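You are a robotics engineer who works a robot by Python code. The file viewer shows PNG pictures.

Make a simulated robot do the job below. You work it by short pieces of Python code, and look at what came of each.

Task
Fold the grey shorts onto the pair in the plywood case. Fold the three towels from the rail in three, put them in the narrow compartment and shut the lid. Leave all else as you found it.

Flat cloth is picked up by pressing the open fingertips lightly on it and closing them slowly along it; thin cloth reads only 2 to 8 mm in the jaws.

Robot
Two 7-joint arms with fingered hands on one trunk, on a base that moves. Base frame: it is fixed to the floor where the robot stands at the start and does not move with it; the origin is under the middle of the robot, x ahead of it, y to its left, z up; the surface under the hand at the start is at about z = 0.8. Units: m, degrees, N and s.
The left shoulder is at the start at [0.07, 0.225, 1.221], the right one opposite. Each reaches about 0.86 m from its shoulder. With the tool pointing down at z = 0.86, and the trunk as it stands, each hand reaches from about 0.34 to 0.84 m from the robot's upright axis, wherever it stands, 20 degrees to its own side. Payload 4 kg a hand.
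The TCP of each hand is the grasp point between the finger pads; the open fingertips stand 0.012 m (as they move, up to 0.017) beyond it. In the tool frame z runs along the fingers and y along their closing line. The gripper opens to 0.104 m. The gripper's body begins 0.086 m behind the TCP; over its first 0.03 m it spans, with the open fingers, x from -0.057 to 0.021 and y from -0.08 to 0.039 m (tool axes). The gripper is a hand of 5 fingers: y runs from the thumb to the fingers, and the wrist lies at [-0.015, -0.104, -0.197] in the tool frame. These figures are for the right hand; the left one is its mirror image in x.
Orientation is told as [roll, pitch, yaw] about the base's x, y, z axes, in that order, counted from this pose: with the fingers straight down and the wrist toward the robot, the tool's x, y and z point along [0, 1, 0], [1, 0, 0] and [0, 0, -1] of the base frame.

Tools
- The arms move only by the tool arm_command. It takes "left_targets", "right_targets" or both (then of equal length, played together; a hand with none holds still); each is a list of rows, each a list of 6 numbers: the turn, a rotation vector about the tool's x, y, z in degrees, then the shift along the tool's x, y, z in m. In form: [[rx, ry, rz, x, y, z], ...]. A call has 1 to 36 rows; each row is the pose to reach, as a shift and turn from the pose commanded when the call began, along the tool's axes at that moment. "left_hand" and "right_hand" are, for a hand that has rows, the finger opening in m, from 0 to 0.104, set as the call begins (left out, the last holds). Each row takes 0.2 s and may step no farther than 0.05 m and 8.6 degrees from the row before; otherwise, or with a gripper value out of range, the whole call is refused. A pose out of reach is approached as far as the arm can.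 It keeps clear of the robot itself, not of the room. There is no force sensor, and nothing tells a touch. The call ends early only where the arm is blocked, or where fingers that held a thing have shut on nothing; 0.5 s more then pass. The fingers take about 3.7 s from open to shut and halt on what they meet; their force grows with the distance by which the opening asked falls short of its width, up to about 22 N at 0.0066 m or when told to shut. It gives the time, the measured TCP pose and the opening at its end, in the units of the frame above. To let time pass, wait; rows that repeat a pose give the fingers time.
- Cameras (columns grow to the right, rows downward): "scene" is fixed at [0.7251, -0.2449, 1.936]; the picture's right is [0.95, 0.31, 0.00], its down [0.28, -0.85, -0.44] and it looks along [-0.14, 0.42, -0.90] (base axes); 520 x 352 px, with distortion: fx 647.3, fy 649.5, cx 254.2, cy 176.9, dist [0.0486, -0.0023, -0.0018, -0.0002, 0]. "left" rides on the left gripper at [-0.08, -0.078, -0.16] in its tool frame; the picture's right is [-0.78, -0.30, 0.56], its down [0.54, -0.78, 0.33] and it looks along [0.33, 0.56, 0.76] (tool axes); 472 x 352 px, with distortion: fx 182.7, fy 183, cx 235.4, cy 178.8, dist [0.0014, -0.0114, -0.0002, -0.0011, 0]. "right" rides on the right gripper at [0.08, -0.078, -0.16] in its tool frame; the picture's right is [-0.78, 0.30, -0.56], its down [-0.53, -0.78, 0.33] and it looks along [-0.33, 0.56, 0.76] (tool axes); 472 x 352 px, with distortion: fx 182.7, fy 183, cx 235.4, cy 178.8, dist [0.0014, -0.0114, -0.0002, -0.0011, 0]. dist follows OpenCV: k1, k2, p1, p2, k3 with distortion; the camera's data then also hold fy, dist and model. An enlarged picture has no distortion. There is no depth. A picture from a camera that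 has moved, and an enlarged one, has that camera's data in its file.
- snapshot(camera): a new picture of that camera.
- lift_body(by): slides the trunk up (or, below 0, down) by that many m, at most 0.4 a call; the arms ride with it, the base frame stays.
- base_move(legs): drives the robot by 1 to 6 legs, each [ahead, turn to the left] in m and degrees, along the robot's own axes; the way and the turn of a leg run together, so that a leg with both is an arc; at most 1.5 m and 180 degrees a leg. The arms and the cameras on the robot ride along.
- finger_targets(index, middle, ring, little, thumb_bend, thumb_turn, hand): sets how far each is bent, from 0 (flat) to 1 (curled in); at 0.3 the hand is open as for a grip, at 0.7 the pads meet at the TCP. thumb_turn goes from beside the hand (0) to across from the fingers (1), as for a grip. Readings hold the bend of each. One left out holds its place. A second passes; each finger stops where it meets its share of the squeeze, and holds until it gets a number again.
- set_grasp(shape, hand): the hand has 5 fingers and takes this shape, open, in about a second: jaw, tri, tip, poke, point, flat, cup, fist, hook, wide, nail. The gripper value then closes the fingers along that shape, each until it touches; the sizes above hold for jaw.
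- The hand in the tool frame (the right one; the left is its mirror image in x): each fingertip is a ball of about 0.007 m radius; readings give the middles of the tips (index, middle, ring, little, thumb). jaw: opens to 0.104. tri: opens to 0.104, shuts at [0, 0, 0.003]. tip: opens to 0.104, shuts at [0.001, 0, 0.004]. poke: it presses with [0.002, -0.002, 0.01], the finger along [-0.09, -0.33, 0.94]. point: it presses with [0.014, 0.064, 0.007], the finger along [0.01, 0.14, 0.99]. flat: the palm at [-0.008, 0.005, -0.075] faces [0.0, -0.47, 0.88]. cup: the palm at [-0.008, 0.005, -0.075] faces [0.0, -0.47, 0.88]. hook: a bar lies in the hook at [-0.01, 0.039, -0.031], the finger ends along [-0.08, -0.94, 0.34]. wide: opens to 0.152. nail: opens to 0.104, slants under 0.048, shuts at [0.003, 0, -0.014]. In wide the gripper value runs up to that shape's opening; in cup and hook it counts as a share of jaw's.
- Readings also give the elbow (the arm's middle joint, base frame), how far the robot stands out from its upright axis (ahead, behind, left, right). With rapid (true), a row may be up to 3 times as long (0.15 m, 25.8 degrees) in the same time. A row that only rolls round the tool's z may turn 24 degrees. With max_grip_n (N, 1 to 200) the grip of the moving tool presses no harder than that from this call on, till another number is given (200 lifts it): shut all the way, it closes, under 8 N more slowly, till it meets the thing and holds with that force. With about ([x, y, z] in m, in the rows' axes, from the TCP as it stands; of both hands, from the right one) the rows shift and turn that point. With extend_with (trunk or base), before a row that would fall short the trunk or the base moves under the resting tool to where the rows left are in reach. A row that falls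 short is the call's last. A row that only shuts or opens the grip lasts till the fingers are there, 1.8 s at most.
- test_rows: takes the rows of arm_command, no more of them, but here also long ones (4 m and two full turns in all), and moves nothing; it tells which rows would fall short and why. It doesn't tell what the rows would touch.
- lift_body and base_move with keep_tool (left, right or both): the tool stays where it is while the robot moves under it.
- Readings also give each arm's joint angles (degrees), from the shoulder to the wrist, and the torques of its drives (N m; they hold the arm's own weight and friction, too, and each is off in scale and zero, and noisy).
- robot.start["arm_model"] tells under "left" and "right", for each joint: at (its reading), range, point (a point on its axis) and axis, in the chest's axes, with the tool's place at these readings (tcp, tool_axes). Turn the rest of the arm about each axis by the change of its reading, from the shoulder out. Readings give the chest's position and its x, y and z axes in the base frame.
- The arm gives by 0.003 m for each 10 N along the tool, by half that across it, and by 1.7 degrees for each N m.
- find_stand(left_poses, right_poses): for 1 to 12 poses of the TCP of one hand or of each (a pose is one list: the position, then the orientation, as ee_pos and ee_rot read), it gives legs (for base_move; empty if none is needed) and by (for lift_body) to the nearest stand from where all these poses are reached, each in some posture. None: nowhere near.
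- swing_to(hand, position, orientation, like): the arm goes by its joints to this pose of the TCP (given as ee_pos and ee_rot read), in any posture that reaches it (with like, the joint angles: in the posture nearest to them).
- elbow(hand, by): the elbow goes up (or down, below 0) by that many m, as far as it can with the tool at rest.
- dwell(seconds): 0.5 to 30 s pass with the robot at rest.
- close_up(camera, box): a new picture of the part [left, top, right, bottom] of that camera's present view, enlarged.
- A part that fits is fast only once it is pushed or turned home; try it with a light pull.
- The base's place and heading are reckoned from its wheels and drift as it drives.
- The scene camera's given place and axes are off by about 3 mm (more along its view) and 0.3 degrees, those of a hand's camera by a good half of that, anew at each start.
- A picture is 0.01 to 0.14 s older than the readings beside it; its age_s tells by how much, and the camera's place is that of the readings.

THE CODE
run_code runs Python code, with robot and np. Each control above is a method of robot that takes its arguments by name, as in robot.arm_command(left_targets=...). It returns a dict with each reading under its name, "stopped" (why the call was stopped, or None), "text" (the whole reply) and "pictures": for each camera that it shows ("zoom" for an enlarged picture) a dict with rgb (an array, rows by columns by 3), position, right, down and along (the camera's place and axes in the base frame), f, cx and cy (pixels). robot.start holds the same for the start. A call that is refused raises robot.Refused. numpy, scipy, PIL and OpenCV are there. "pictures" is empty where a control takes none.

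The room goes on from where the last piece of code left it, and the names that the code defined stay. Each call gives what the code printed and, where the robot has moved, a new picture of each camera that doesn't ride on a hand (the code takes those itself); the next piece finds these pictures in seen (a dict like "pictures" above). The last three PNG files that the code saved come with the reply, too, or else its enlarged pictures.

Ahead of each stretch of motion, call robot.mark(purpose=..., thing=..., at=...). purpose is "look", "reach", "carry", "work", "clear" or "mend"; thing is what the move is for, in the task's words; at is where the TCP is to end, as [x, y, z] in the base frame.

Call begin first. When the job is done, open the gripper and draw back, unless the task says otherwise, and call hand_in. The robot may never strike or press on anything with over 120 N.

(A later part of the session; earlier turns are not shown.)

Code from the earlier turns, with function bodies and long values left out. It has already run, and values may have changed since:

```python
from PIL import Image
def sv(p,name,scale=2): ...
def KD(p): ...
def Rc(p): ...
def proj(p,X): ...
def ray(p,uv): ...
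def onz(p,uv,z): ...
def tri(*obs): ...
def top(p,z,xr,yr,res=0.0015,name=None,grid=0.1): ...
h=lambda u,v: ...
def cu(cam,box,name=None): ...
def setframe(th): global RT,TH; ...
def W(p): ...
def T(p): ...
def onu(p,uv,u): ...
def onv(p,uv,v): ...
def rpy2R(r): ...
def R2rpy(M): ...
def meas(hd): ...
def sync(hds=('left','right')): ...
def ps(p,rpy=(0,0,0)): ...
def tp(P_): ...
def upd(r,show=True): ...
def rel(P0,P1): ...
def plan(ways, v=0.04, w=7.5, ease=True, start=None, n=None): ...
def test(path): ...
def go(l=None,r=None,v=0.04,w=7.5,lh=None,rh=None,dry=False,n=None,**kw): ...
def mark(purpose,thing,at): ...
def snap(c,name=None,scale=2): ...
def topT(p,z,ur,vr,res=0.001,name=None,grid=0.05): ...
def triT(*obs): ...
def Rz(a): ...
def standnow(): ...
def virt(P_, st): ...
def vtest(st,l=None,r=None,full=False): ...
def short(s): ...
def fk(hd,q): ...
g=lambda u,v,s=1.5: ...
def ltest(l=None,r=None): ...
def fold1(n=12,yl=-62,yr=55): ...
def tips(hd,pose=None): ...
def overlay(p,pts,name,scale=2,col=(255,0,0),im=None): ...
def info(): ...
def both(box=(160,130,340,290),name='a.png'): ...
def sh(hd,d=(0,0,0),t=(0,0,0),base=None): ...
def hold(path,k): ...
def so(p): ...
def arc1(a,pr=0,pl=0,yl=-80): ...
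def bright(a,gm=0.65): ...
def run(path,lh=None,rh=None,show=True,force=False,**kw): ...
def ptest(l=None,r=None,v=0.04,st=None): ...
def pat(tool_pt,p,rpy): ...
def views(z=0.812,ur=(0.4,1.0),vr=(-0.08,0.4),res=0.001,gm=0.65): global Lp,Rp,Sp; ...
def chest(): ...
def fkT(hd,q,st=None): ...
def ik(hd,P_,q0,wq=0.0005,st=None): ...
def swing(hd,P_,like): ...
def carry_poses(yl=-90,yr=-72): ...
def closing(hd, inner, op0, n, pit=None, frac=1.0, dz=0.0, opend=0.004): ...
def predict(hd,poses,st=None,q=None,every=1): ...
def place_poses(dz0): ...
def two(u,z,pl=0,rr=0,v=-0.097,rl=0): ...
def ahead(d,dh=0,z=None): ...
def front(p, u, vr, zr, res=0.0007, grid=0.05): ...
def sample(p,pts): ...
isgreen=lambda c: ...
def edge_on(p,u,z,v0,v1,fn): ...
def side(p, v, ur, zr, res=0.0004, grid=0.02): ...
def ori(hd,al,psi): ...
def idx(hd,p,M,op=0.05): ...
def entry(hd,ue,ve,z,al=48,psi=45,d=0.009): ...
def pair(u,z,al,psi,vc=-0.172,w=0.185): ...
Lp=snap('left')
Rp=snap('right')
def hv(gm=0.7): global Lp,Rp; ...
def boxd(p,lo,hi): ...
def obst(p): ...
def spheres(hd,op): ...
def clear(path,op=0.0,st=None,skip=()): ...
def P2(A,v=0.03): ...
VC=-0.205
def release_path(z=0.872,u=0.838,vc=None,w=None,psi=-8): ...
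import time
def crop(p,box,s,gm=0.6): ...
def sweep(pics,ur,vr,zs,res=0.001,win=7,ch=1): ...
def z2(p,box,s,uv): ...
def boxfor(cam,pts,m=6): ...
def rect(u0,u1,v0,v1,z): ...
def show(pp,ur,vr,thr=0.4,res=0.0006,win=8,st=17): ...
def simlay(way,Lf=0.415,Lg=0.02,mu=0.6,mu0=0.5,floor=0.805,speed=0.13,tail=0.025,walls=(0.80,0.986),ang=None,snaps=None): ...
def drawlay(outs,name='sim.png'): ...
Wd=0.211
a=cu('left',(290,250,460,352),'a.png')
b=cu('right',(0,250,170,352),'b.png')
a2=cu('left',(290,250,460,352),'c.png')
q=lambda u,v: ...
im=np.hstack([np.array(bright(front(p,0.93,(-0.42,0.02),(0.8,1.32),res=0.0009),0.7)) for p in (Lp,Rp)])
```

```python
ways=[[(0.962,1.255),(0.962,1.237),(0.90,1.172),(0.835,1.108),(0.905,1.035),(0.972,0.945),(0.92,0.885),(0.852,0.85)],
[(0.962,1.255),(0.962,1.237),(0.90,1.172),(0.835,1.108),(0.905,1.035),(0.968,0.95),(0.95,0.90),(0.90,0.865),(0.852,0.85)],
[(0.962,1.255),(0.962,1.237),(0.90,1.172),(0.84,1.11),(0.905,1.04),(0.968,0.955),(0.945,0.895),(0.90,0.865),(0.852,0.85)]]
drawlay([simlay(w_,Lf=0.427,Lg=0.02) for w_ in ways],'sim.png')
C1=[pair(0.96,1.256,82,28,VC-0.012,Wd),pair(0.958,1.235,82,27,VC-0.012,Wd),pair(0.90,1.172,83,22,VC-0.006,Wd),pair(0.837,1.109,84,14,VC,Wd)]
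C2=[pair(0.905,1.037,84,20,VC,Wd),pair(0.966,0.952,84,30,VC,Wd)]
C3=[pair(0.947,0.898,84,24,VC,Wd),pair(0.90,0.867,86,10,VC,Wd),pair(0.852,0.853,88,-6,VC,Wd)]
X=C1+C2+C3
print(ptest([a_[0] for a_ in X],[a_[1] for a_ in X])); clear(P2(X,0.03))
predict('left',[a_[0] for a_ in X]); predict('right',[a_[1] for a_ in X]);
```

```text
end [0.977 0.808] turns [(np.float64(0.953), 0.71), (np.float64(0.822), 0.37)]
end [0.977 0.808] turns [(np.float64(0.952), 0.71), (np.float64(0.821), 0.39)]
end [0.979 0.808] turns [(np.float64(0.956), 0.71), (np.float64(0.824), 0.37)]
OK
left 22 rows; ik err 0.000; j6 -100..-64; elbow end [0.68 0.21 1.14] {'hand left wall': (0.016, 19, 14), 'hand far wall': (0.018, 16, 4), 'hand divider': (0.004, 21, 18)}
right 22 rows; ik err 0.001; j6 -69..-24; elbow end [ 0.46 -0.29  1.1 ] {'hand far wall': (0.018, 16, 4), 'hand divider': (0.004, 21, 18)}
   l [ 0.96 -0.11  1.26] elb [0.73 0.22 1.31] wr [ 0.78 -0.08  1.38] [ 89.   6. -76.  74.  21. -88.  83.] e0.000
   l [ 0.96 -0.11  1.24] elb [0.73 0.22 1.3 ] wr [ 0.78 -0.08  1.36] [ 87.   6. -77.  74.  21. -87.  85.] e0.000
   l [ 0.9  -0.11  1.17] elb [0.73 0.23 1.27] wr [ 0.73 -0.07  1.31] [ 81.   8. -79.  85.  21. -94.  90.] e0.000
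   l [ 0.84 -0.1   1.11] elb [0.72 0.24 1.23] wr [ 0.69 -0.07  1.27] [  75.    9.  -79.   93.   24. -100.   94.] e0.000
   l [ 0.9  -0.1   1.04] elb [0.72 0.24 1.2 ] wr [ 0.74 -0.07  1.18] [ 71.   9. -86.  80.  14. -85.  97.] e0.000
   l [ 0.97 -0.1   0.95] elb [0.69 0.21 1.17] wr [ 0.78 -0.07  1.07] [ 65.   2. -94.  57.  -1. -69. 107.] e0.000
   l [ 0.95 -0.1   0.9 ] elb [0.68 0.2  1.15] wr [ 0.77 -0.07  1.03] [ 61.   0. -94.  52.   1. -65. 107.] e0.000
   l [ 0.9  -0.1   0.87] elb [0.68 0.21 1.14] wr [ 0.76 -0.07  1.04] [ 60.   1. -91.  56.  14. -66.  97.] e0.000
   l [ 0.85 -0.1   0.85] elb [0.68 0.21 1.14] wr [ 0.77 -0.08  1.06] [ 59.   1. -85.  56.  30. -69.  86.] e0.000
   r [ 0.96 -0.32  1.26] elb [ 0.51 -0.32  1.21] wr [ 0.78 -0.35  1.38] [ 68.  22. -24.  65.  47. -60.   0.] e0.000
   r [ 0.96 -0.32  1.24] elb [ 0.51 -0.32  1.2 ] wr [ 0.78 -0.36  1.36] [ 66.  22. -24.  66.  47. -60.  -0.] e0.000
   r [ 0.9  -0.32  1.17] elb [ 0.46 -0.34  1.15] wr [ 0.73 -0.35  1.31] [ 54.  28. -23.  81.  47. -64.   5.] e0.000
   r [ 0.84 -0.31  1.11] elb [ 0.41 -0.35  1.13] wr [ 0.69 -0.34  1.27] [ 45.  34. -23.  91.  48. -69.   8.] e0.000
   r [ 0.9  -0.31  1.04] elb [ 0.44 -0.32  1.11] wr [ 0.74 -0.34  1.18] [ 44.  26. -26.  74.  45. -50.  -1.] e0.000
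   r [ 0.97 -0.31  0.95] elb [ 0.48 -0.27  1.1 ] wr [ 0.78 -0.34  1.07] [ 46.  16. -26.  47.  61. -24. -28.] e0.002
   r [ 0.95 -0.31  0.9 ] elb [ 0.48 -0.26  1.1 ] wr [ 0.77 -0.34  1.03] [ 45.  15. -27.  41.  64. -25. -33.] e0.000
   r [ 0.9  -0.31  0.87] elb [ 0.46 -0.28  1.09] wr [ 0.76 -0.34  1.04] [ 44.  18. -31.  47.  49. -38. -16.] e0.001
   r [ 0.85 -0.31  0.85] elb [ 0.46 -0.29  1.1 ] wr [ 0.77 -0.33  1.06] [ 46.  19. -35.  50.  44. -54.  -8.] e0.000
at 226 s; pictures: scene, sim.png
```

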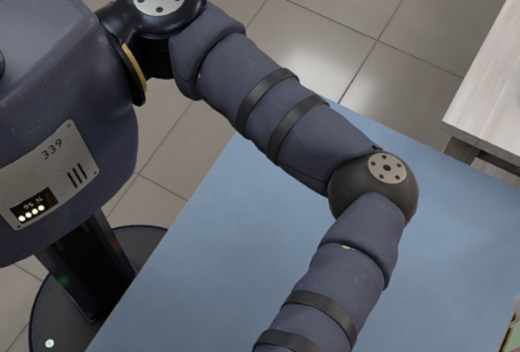

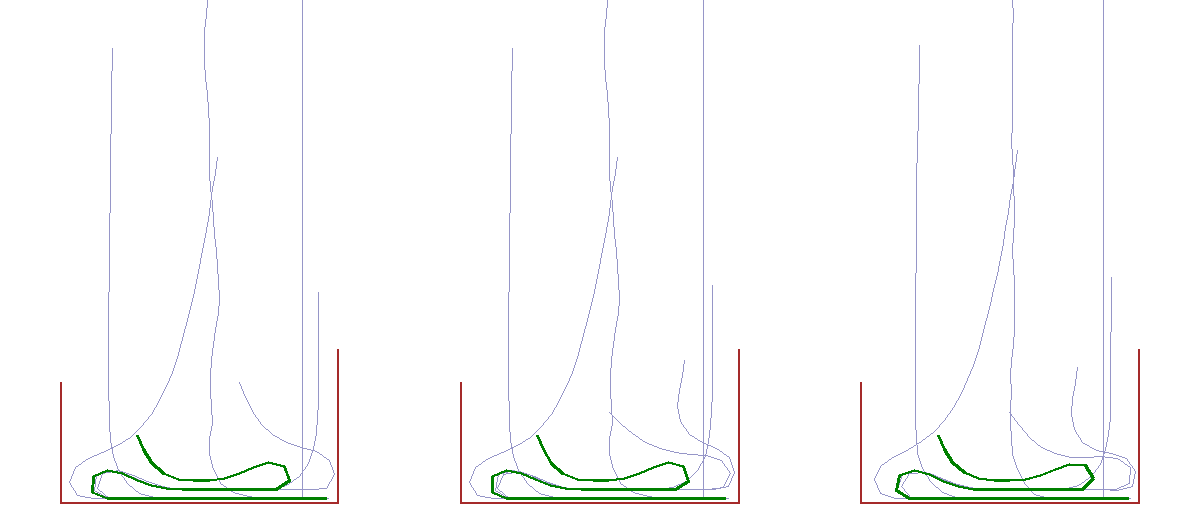

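```python
C0=[pair(0.966,1.262,82,26,VC-0.012,Wd)]
C1=[pair(0.953,1.237,82,25,VC-0.012,Wd),pair(0.90,1.183,83,20,VC-0.006,Wd),pair(0.84,1.112,84,12,VC,Wd)]
mark('work','green towel',(0.84,VC,1.112))
r=run(P2(C0+C1,[0.014,0.014,0.02,0.02]))
views(z=0.81,ur=(0.76,1.02),vr=(-0.42,0.0),res=0.001)
```

```text
t 230.5 stopped None base [0.2934, 0.0582, -30.2] chest z 1.3124
  left [ 0.8399 -0.1009  1.112 ] [ -6.  -11.9   1.4] open 0.0 q [75.0, 8.3, -77.7, 91.7, 25.2, -99.4, 92.4] elb [0.72 0.24 1.23]
  right [ 0.8398 -0.3095  1.1119] [  6.2 -11.6  -1.5] open 0.0 q [46.9, 32.8, -23.6, 89.6, 47.8, -72.1, 7.7] elb [ 0.42 -0.35  1.13]
at 231 s; pictures: scene, left.png, right.png, top.png
```

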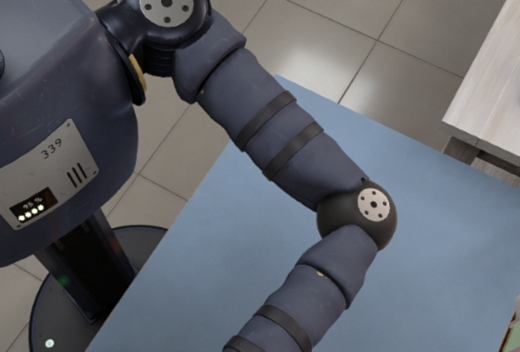

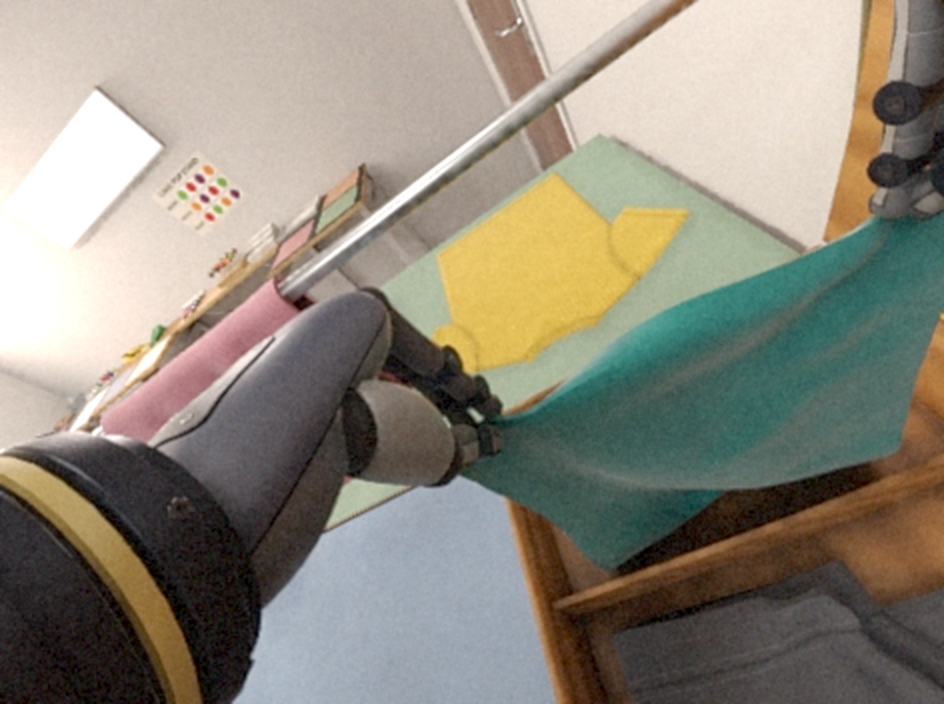

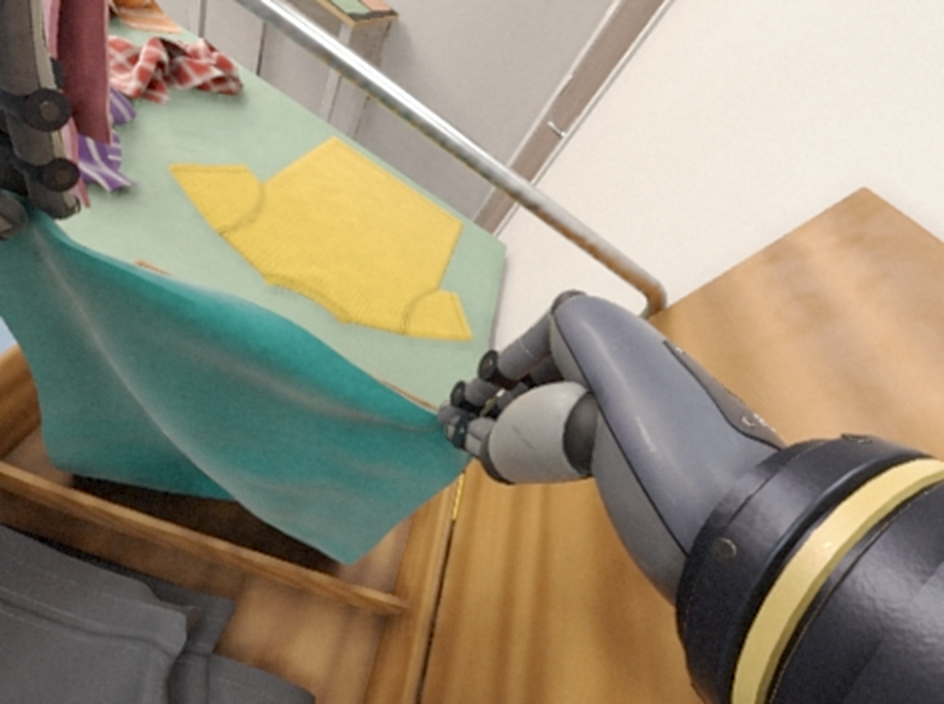

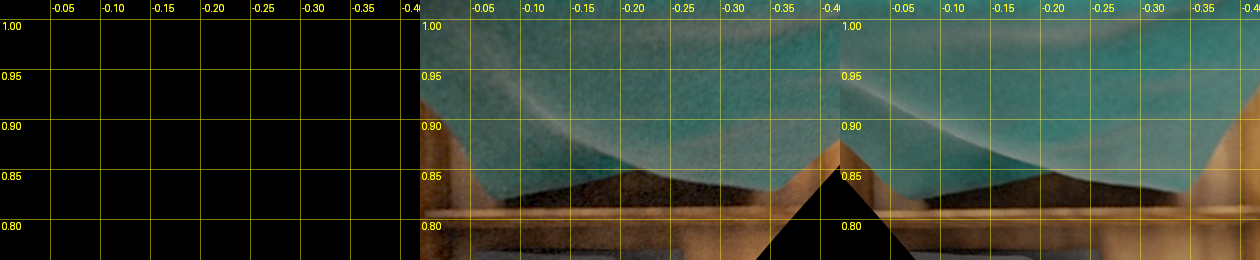

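```python
C2=[pair(0.905,1.04,84,20,VC,Wd),pair(0.966,0.955,84,28,VC,Wd)]
mark('work','green towel',(0.966,VC,0.955))
r=run(P2(C2,0.02))
views(z=0.82,ur=(0.76,1.02),vr=(-0.42,0.0),res=0.001)
```

```text
t 234.1 stopped None base [0.2934, 0.0582, -30.2] chest z 1.3134
  left [ 0.9661 -0.1005  0.9551] [ -6.6 -27.9   2.9] open 0.0 q [63.9, 2.4, -91.0, 57.2, -0.3, -68.6, 104.2] elb [0.69 0.21 1.17]
  right [ 0.9656 -0.3103  0.9551] [  6.9 -27.7  -3.3] open 0.0 q [46.8, 15.8, -27.1, 46.9, 57.9, -26.2, -24.5] elb [ 0.48 -0.27  1.11]
at 234 s; pictures: scene, left.png, right.png, top.png
```

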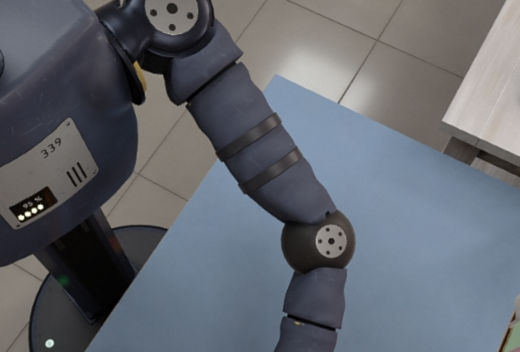

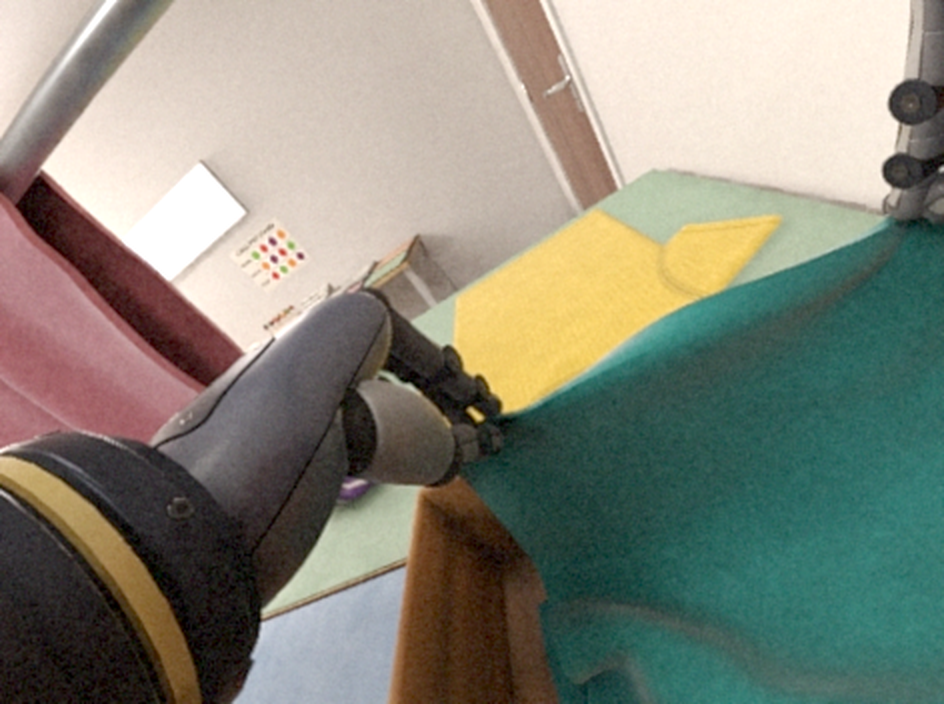

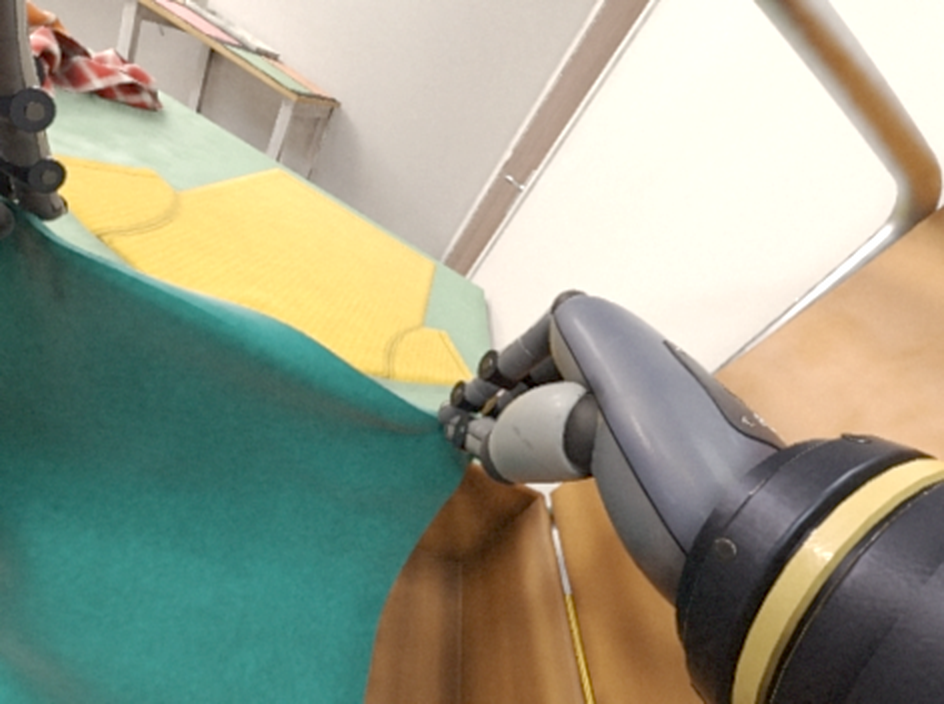

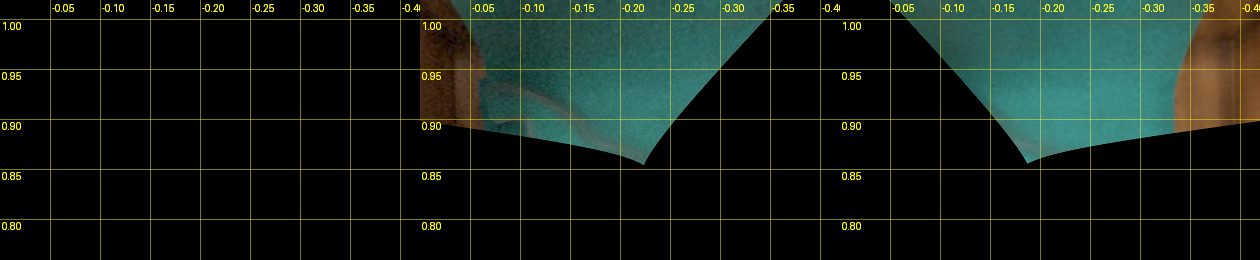

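```python
a=cu('left',(250,255,400,352)); bright(a['rgb'],0.5).resize((944,704),Image.BICUBIC).save('a.png')
```

```text
at 234 s; pictures: a.png
```

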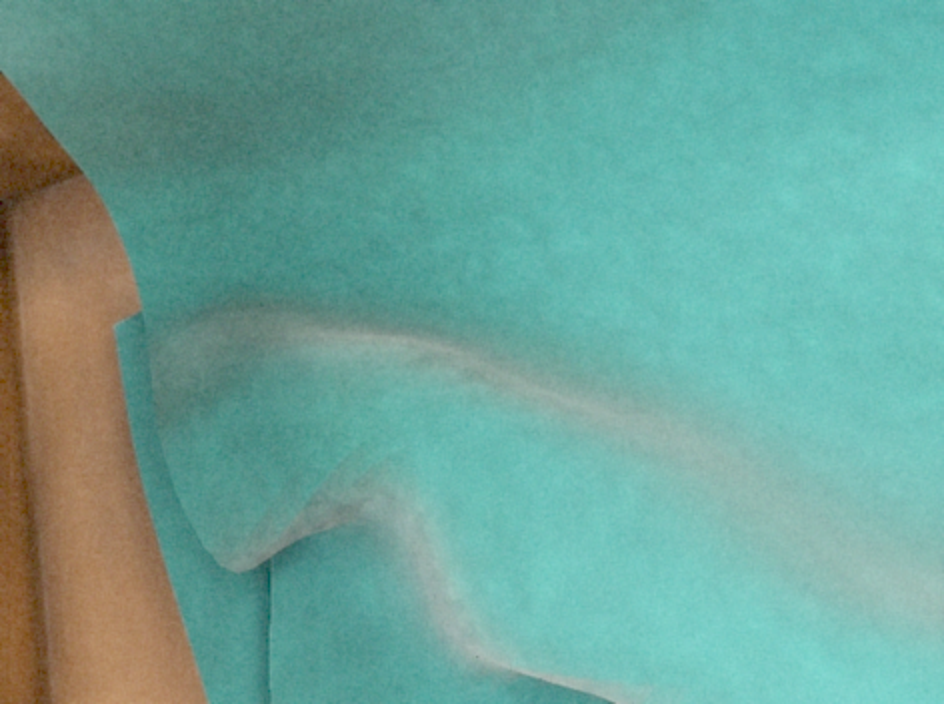

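```python
X=[pair(0.935,0.965,86,10,VC,Wd)]
mark('look','green towel',(0.935,VC,0.965))
r=run(P2(X,0.02))
views(z=0.82,ur=(0.76,1.02),vr=(-0.42,0.0),res=0.0008); Image.open('top.png').crop((525,0,1575,325)).save('top.png')
```

```text
t 235.6 stopped None base [0.2934, 0.0582, -30.2] chest z 1.3127
  left [ 0.9348 -0.1003  0.965 ] [ -4.  -10.1   0.8] open 0.0 q [67.4, 4.3, -84.6, 61.5, 21.1, -71.9, 88.8] elb [0.7  0.22 1.19]
  right [ 0.9347 -0.3098  0.9649] [ 4.  -9.9 -0.7] open 0.0 q [52.3, 17.7, -31.1, 50.4, 45.7, -48.4, -9.6] elb [ 0.49 -0.29  1.13]
at 236 s; pictures: scene, left.png, right.png, top.png
```

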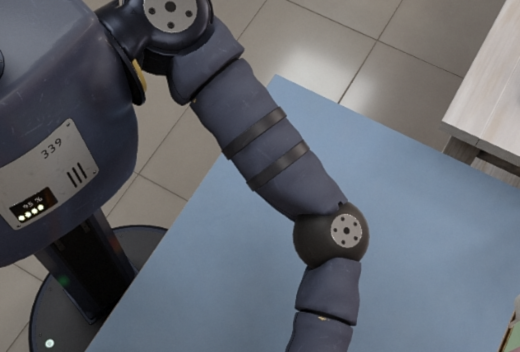

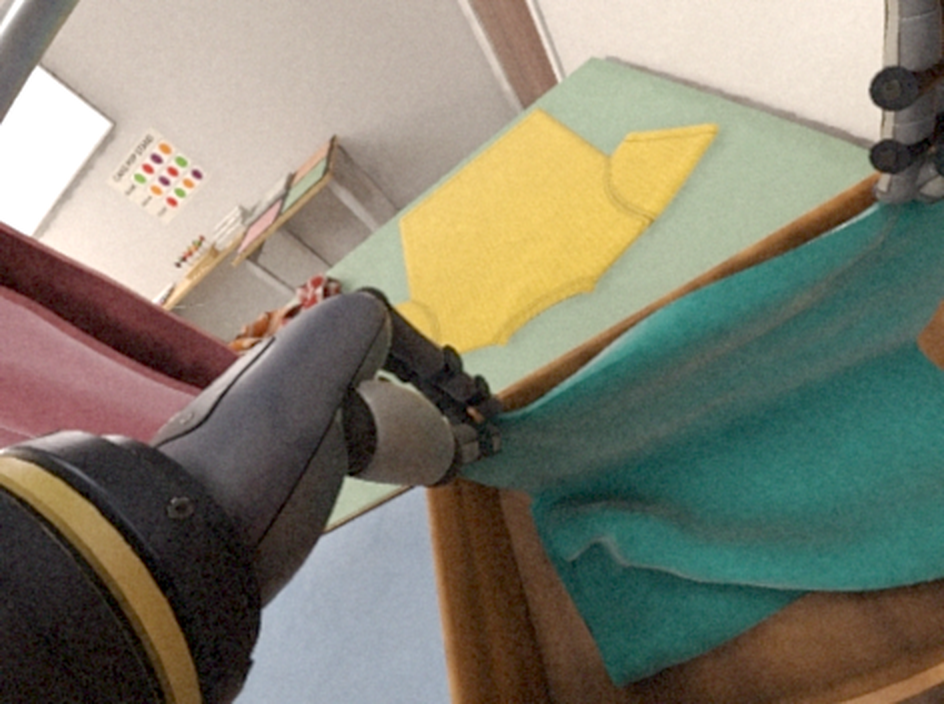

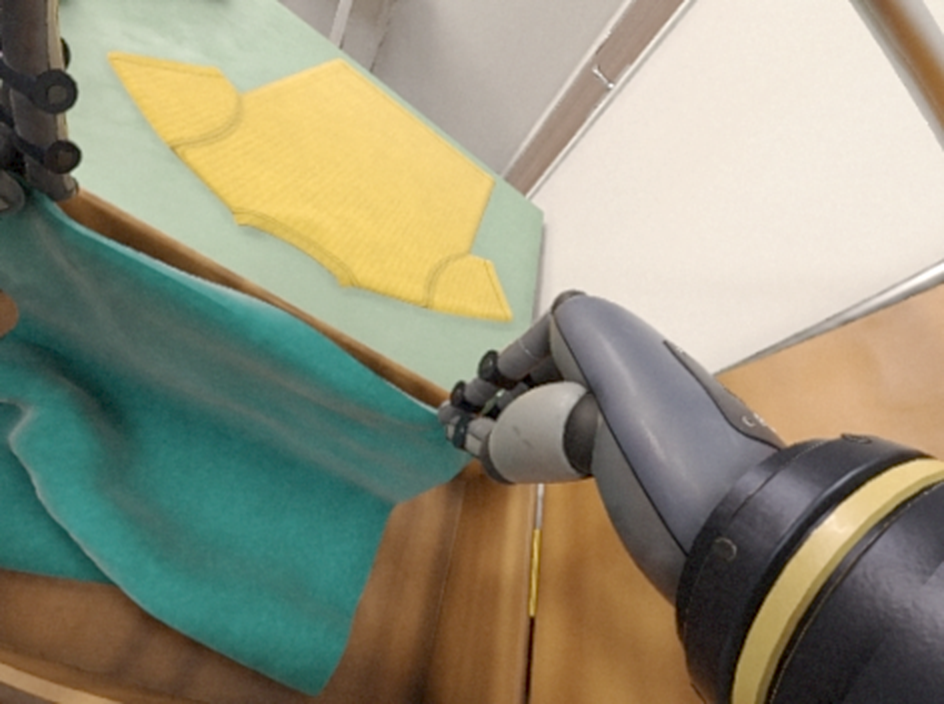

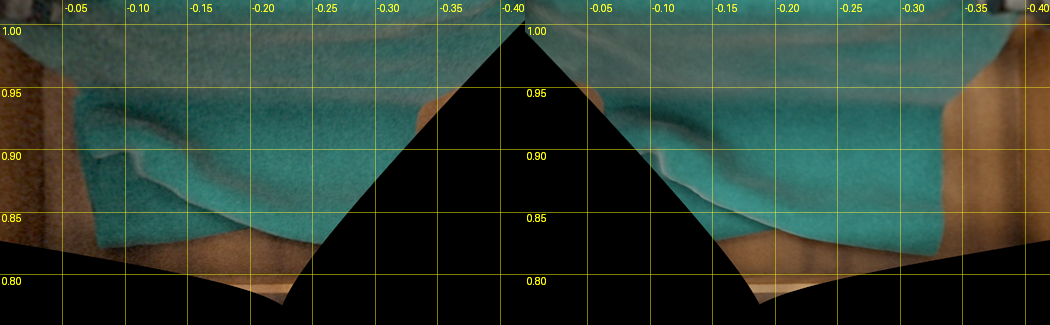

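```python
X=[pair(0.915,1.10,84,14,VC,Wd),pair(0.925,1.20,83,20,VC-0.005,Wd),pair(0.935,1.28,82,24,VC-0.01,Wd)]
pa=P2(X,0.03); clear(pa)
mark('mend','green towel',(0.935,VC-0.01,1.28))
r=run(pa); time.sleep(1); hv()
im=np.hstack([np.array(bright(front(p,0.937,(-0.42,0.02),(0.8,1.32),res=0.0009),0.7)) for p in (Lp,Rp)]); Image.fromarray(im).save('t2.png')
```

```text
left 12 rows; ik err 0.000; j6 -92..-74; elbow end [0.73 0.22 1.33] {}
right 12 rows; ik err 0.000; j6 -69..-50; elbow end [ 0.51 -0.33  1.23] {}
t 239.0 stopped None base [0.2934, 0.0582, -30.2] chest z 1.3119
  left [ 0.9347 -0.1109  1.2806] [ -8.6 -24.    3.5] open 0.0 q [92.0, 5.8, -74.0, 75.9, 26.9, -92.5, 81.9] elb [0.73 0.22 1.33]
  right [ 0.9353 -0.32    1.2804] [  8.9 -23.4  -3.6] open 0.0 q [71.2, 23.8, -24.9, 68.0, 48.8, -68.7, 3.3] elb [ 0.51 -0.33  1.23]
at 240 s; pictures: scene, left.png, right.png, t2.png
```

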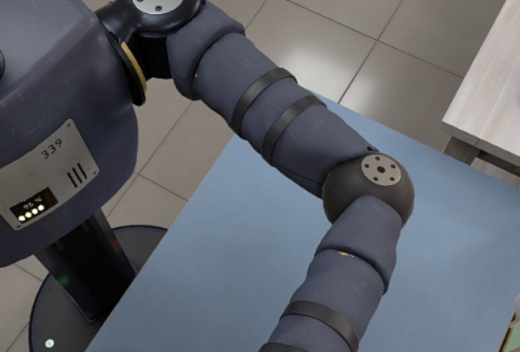

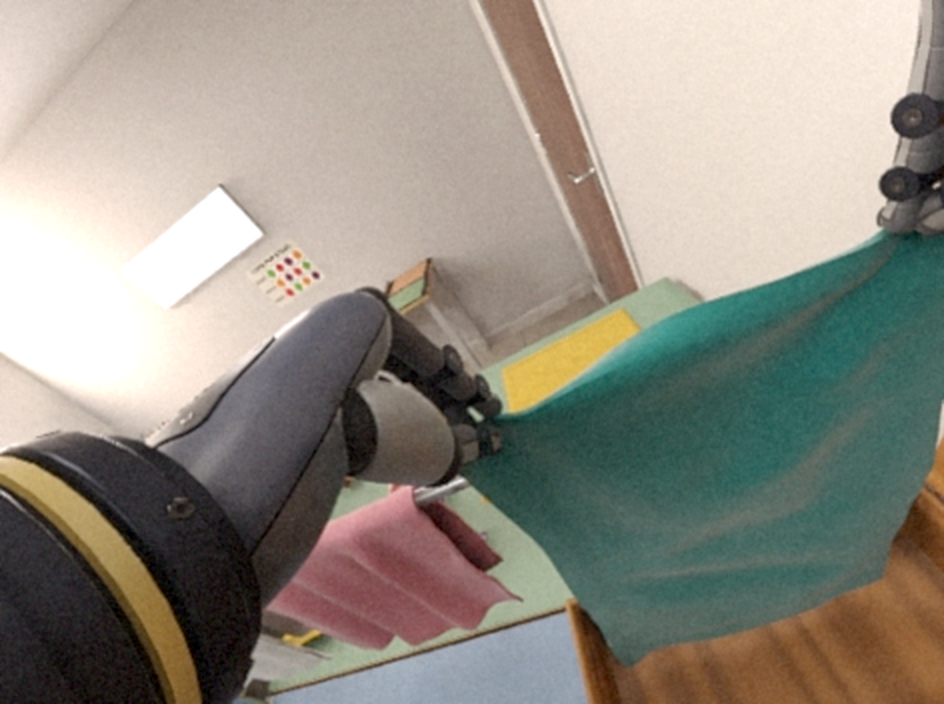

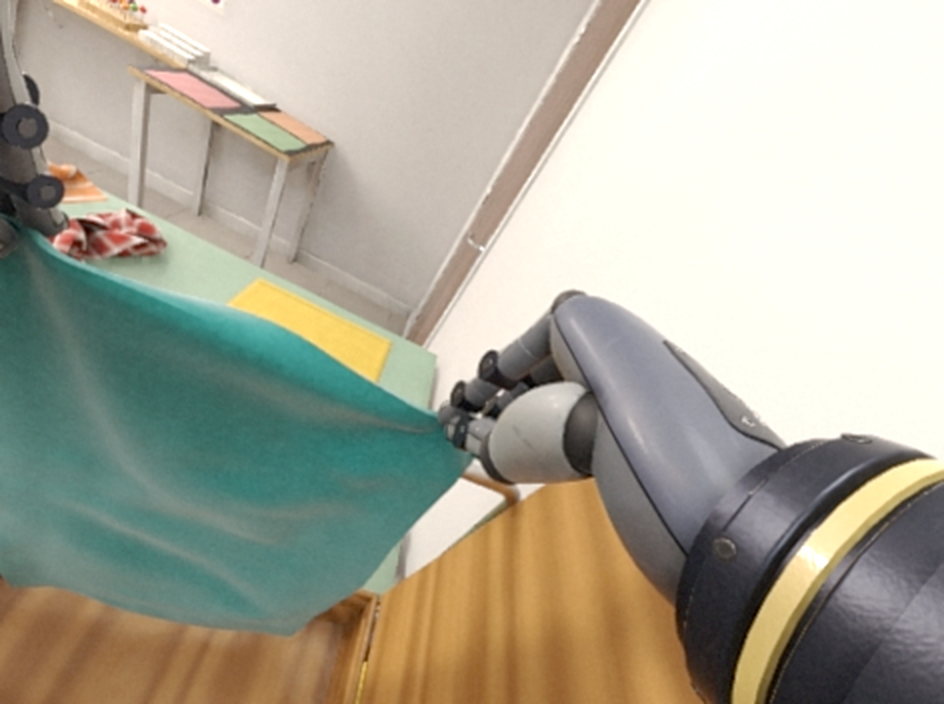

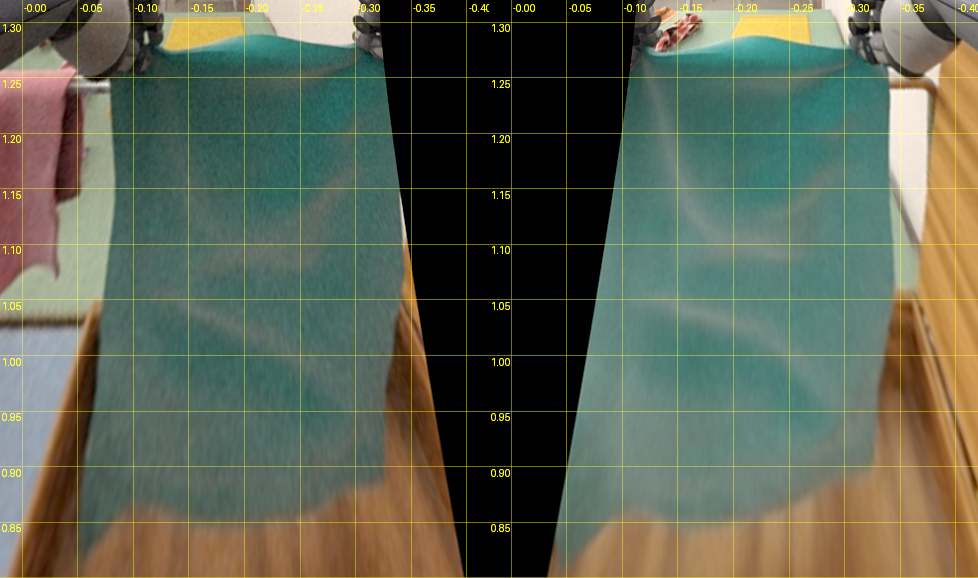

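```python
a=cu('left',(290,250,460,352),'a.png'); b=cu('right',(0,250,170,352),'b.png')
```

```text
at 242 s; pictures: a.png, b.png
```

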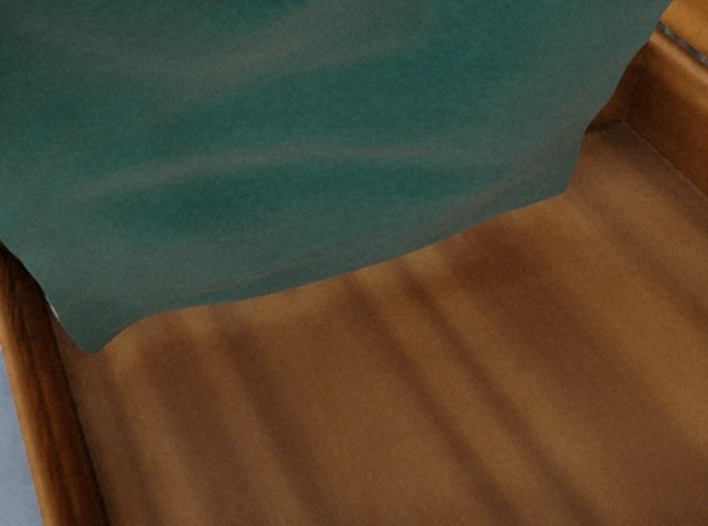

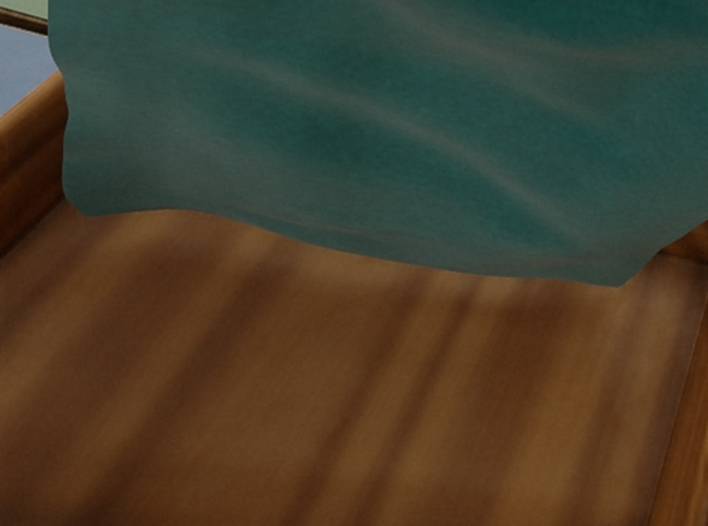

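```python
print('right corner',triT((a,q(566,191)),(b,q(621,288))))
print('left corner',triT((a,q(95,354)),(b,q(90,216))))
print('notch',triT((a,q(165,313)),(b,q(175,209))))
for z in (0.83,0.85,0.87):
    print(z,T(onz(a,np.array([q(95,354),q(165,313),q(300,285),q(420,247),q(566,191)]),z)).round(3).tolist(),T(onz(b,np.array([q(90,216),q(621,288)]),z)).round(3).tolist())
```

```text
right corner (array([ 0.9465, -0.3319,  0.8652]), [array([0. , 0.1]), array([-0., -0.])])
left corner (array([ 0.9316, -0.0572,  0.833 ]), [array([-0.2, -0.3]), array([-0.5,  0.5])])
notch (array([ 0.9133, -0.122 ,  0.9504]), [array([-0. ,  0.1]), array([-0.1,  0.1])])
0.83 [[0.932, -0.057, 0.83], [0.944, -0.108, 0.83], [0.942, -0.19, 0.83], [0.947, -0.26, 0.83], [0.956, -0.342, 0.83]] [[0.933, -0.056, 0.83], [0.956, -0.337, 0.83]]
0.85 [[0.927, -0.061, 0.85], [0.939, -0.111, 0.85], [0.937, -0.19, 0.85], [0.942, -0.257, 0.85], [0.951, -0.336, 0.85]] [[0.928, -0.063, 0.85], [0.951, -0.334, 0.85]]
0.87 [[0.923, -0.065, 0.87], [0.934, -0.113, 0.87], [0.932, -0.189, 0.87], [0.937, -0.254, 0.87], [0.945, -0.331, 0.87]] [[0.923, -0.07, 0.87], [0.945, -0.331, 0.87]]
at 242 s; pictures: none, as the robot has not moved
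```

```python
VC=-0.21
X=[pair(0.985,1.277,82,28,VC,Wd)]
mark('work','green towel',(0.835,VC,1.118))
pa=hold(P2(X,0.014),2); clear(pa); r=run(pa,show=False)
C1=[pair(0.975,1.256,82,27,VC,Wd),pair(0.945,1.226,82,24,VC,Wd),pair(0.90,1.185,83,19,VC,Wd),pair(0.835,1.118,84,11,VC,Wd)]
r=run(P2(C1,[0.012,0.015,0.02,0.02]))
views(z=0.81,ur=(0.76,1.02),vr=(-0.42,0.0),res=0.0008); Image.open('top.png').crop((525,0,1575,325)).save('top.png')
```

```text
left 7 rows; ik err 0.000; j6 -91..-84; elbow end [0.73 0.22 1.33] {}
right 7 rows; ik err 0.000; j6 -67..-59; elbow end [ 0.53 -0.3   1.24] {}
t 246.4 stopped None base [0.2934, 0.0582, -30.2] chest z 1.313
  left [ 0.8341 -0.1052  1.1171] [ -5.9 -10.8   1.1] open 0.0 q [76.7, 7.7, -78.6, 91.3, 28.0, -99.5, 93.3] elb [0.73 0.23 1.24]
  right [ 0.8339 -0.3151  1.1185] [  6.1 -10.7  -1.1] open 0.0 q [48.0, 34.3, -24.3, 89.5, 49.9, -73.1, 7.6] elb [ 0.42 -0.36  1.14]
at 247 s; pictures: scene, left.png, right.png, top.png
```

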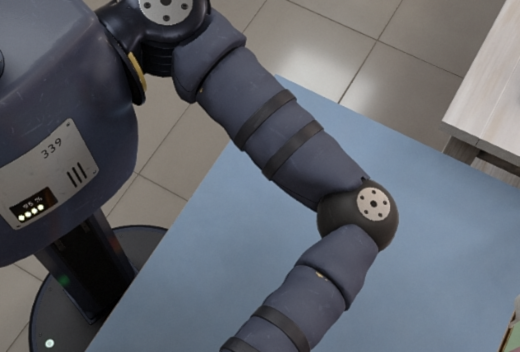

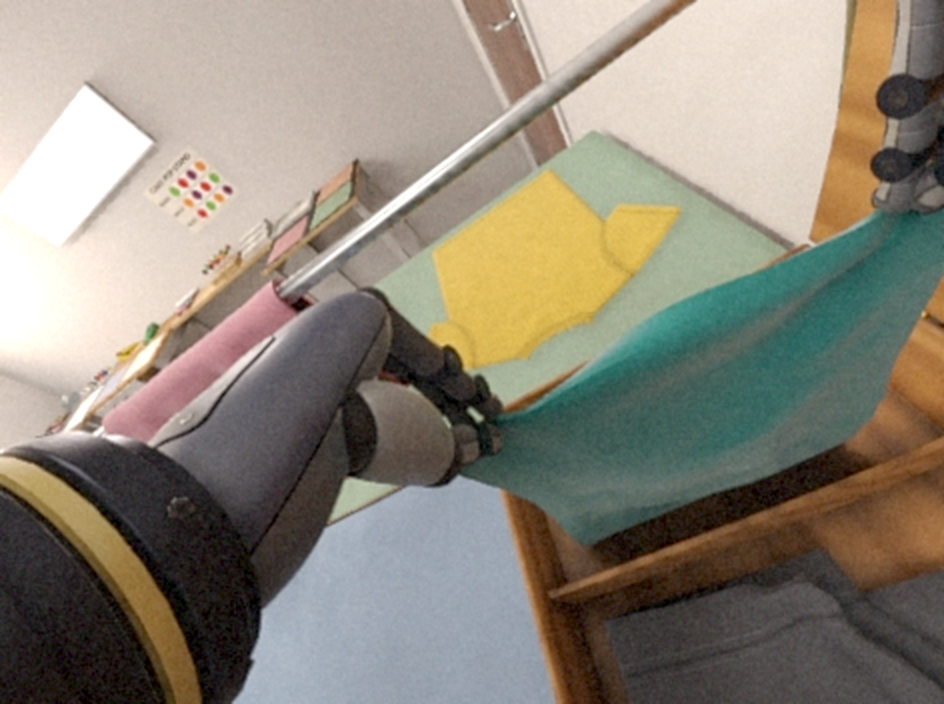

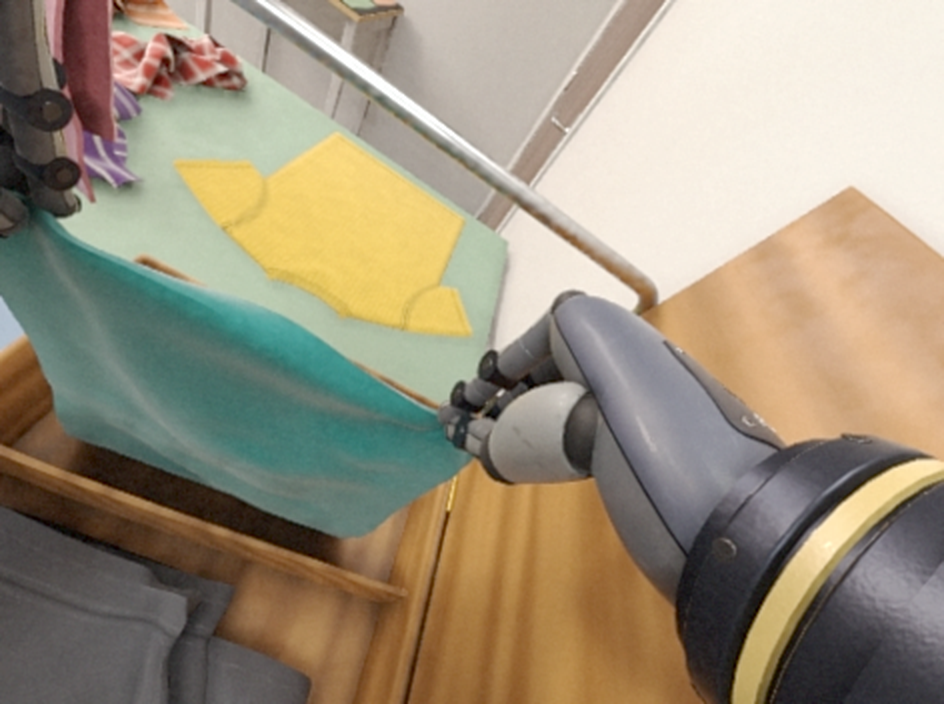

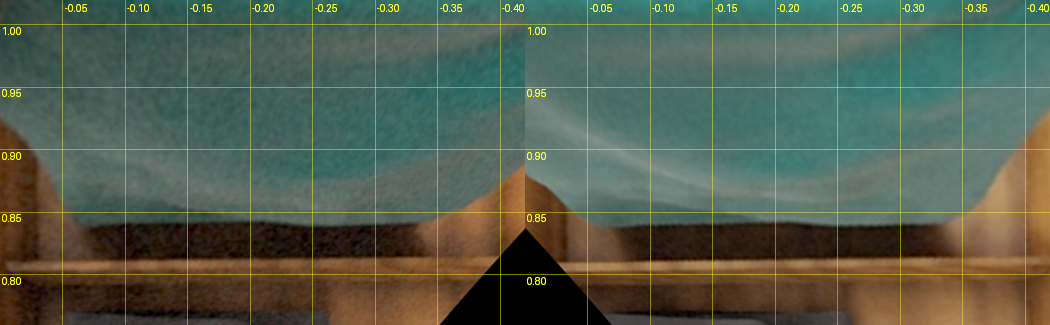

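```python
C2=[pair(0.885,1.062,85,10,VC,Wd),pair(0.938,0.995,86,11,VC,Wd)]
mark('work','green towel',(0.966,VC,0.955))
r=run(P2(C2,0.02))
views(z=0.82,ur=(0.76,1.02),vr=(-0.42,0.0),res=0.0008); Image.open('top.png').crop((525,0,1575,325)).save('top.png')
```

```text
t 249.6 stopped None base [0.2934, 0.0582, -30.2] chest z 1.3133
  left [ 0.9379 -0.1055  0.9952] [ -4.  -10.9   0.9] open 0.0 q [69.5, 4.2, -83.0, 62.9, 21.8, -74.4, 87.3] elb [0.71 0.22 1.2 ]
  right [ 0.9372 -0.3149  0.9949] [  4.2 -10.9  -1.1] open 0.0 q [53.5, 18.8, -30.4, 53.3, 45.3, -51.0, -7.8] elb [ 0.49 -0.29  1.14]
at 250 s; pictures: scene, left.png, right.png, top.png
```

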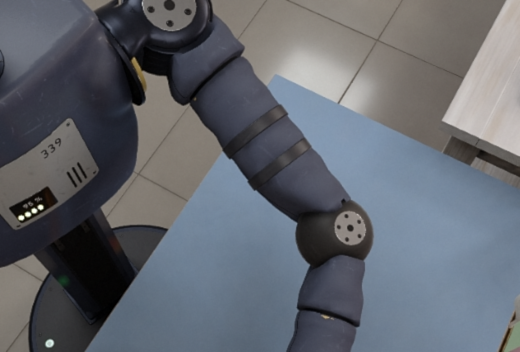

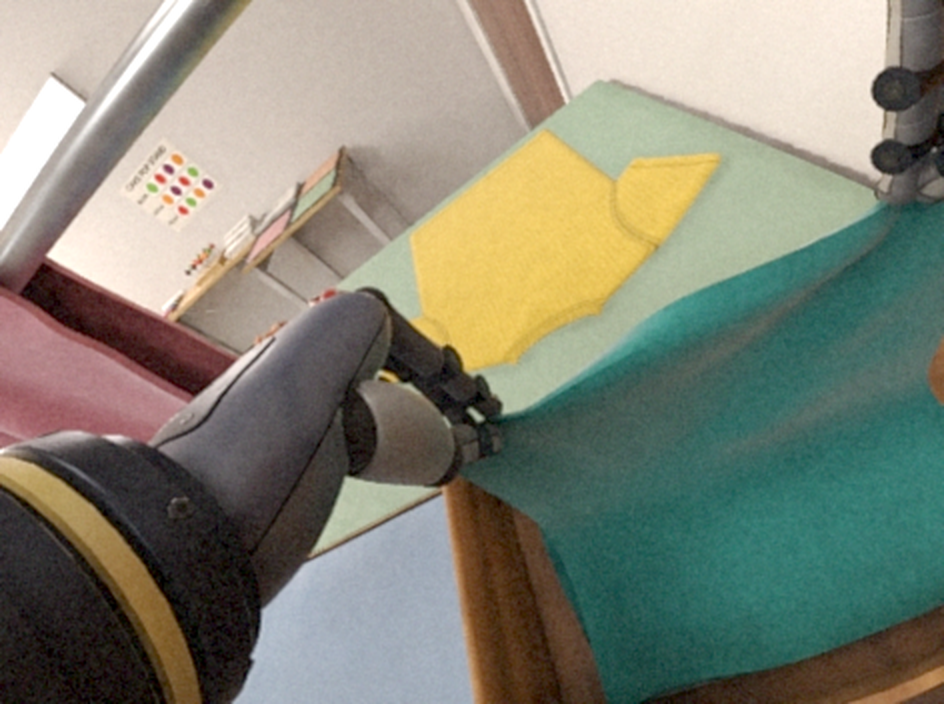

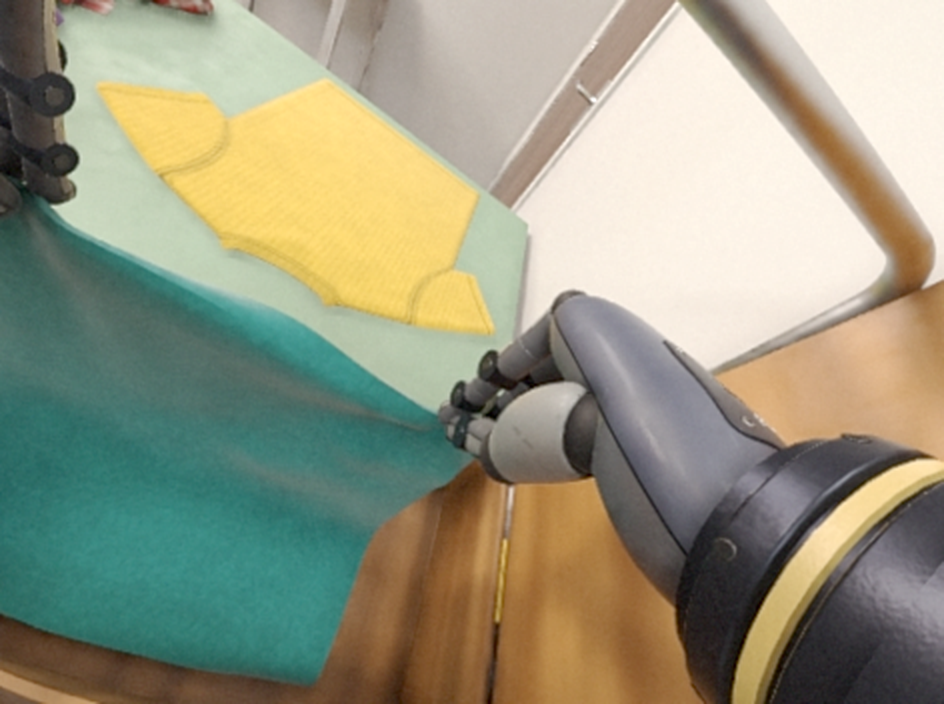

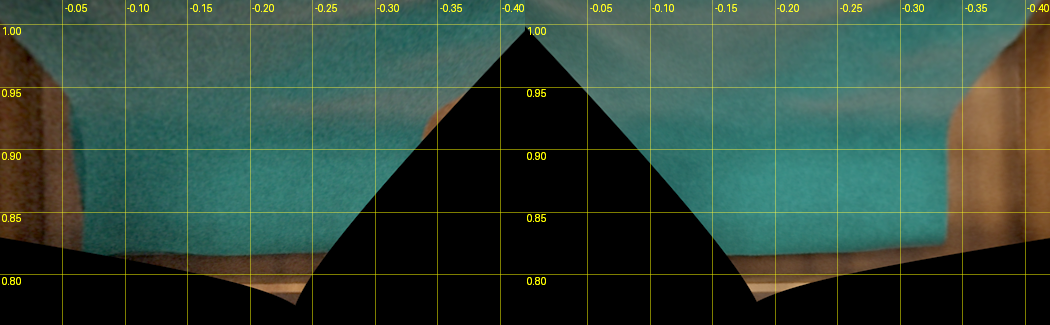

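```python
C3=[pair(0.968,0.95,84,26,VC,Wd),pair(0.949,0.898,84,23,VC,Wd),pair(0.90,0.866,86,10,VC,Wd),pair(0.853,0.853,88,-6,VC,Wd)]
pa=P2(C3,0.018); clear(pa)
mark('work','green towel',(0.853,VC,0.853))
r=run(pa)
views(z=0.825,ur=(0.76,1.02),vr=(-0.42,0.0),res=0.0008); Image.open('top.png').crop((525,0,1575,325)).save('top.png')
```

```text
left 14 rows; ik err 0.000; j6 -72..-63; elbow end [0.67 0.2  1.14] {'hand left wall': (0.021, 11, 14), 'hand far wall': (0.014, 5, 4), 'hand divider': (0.005, 13, 18)}
right 14 rows; ik err 0.000; j6 -54..-26; elbow end [ 0.47 -0.28  1.11] {'hand far wall': (0.014, 5, 4), 'hand divider': (0.005, 13, 18)}
t 253.3 stopped None base [0.2934, 0.0582, -30.2] chest z 1.3137
  left [ 0.8529 -0.1051  0.8529] [-1.8  5.8 -0.2] open 0.0 q [58.2, -0.6, -83.9, 53.7, 28.6, -68.8, 84.6] elb [0.67 0.2  1.14]
  right [ 0.8514 -0.3162  0.8531] [ 1.9  6.2 -0.2] open 0.0 q [45.6, 19.1, -34.3, 48.5, 43.0, -54.4, -9.1] elb [ 0.47 -0.28  1.1 ]
at 253 s; pictures: scene, left.png, right.png, top.png
```

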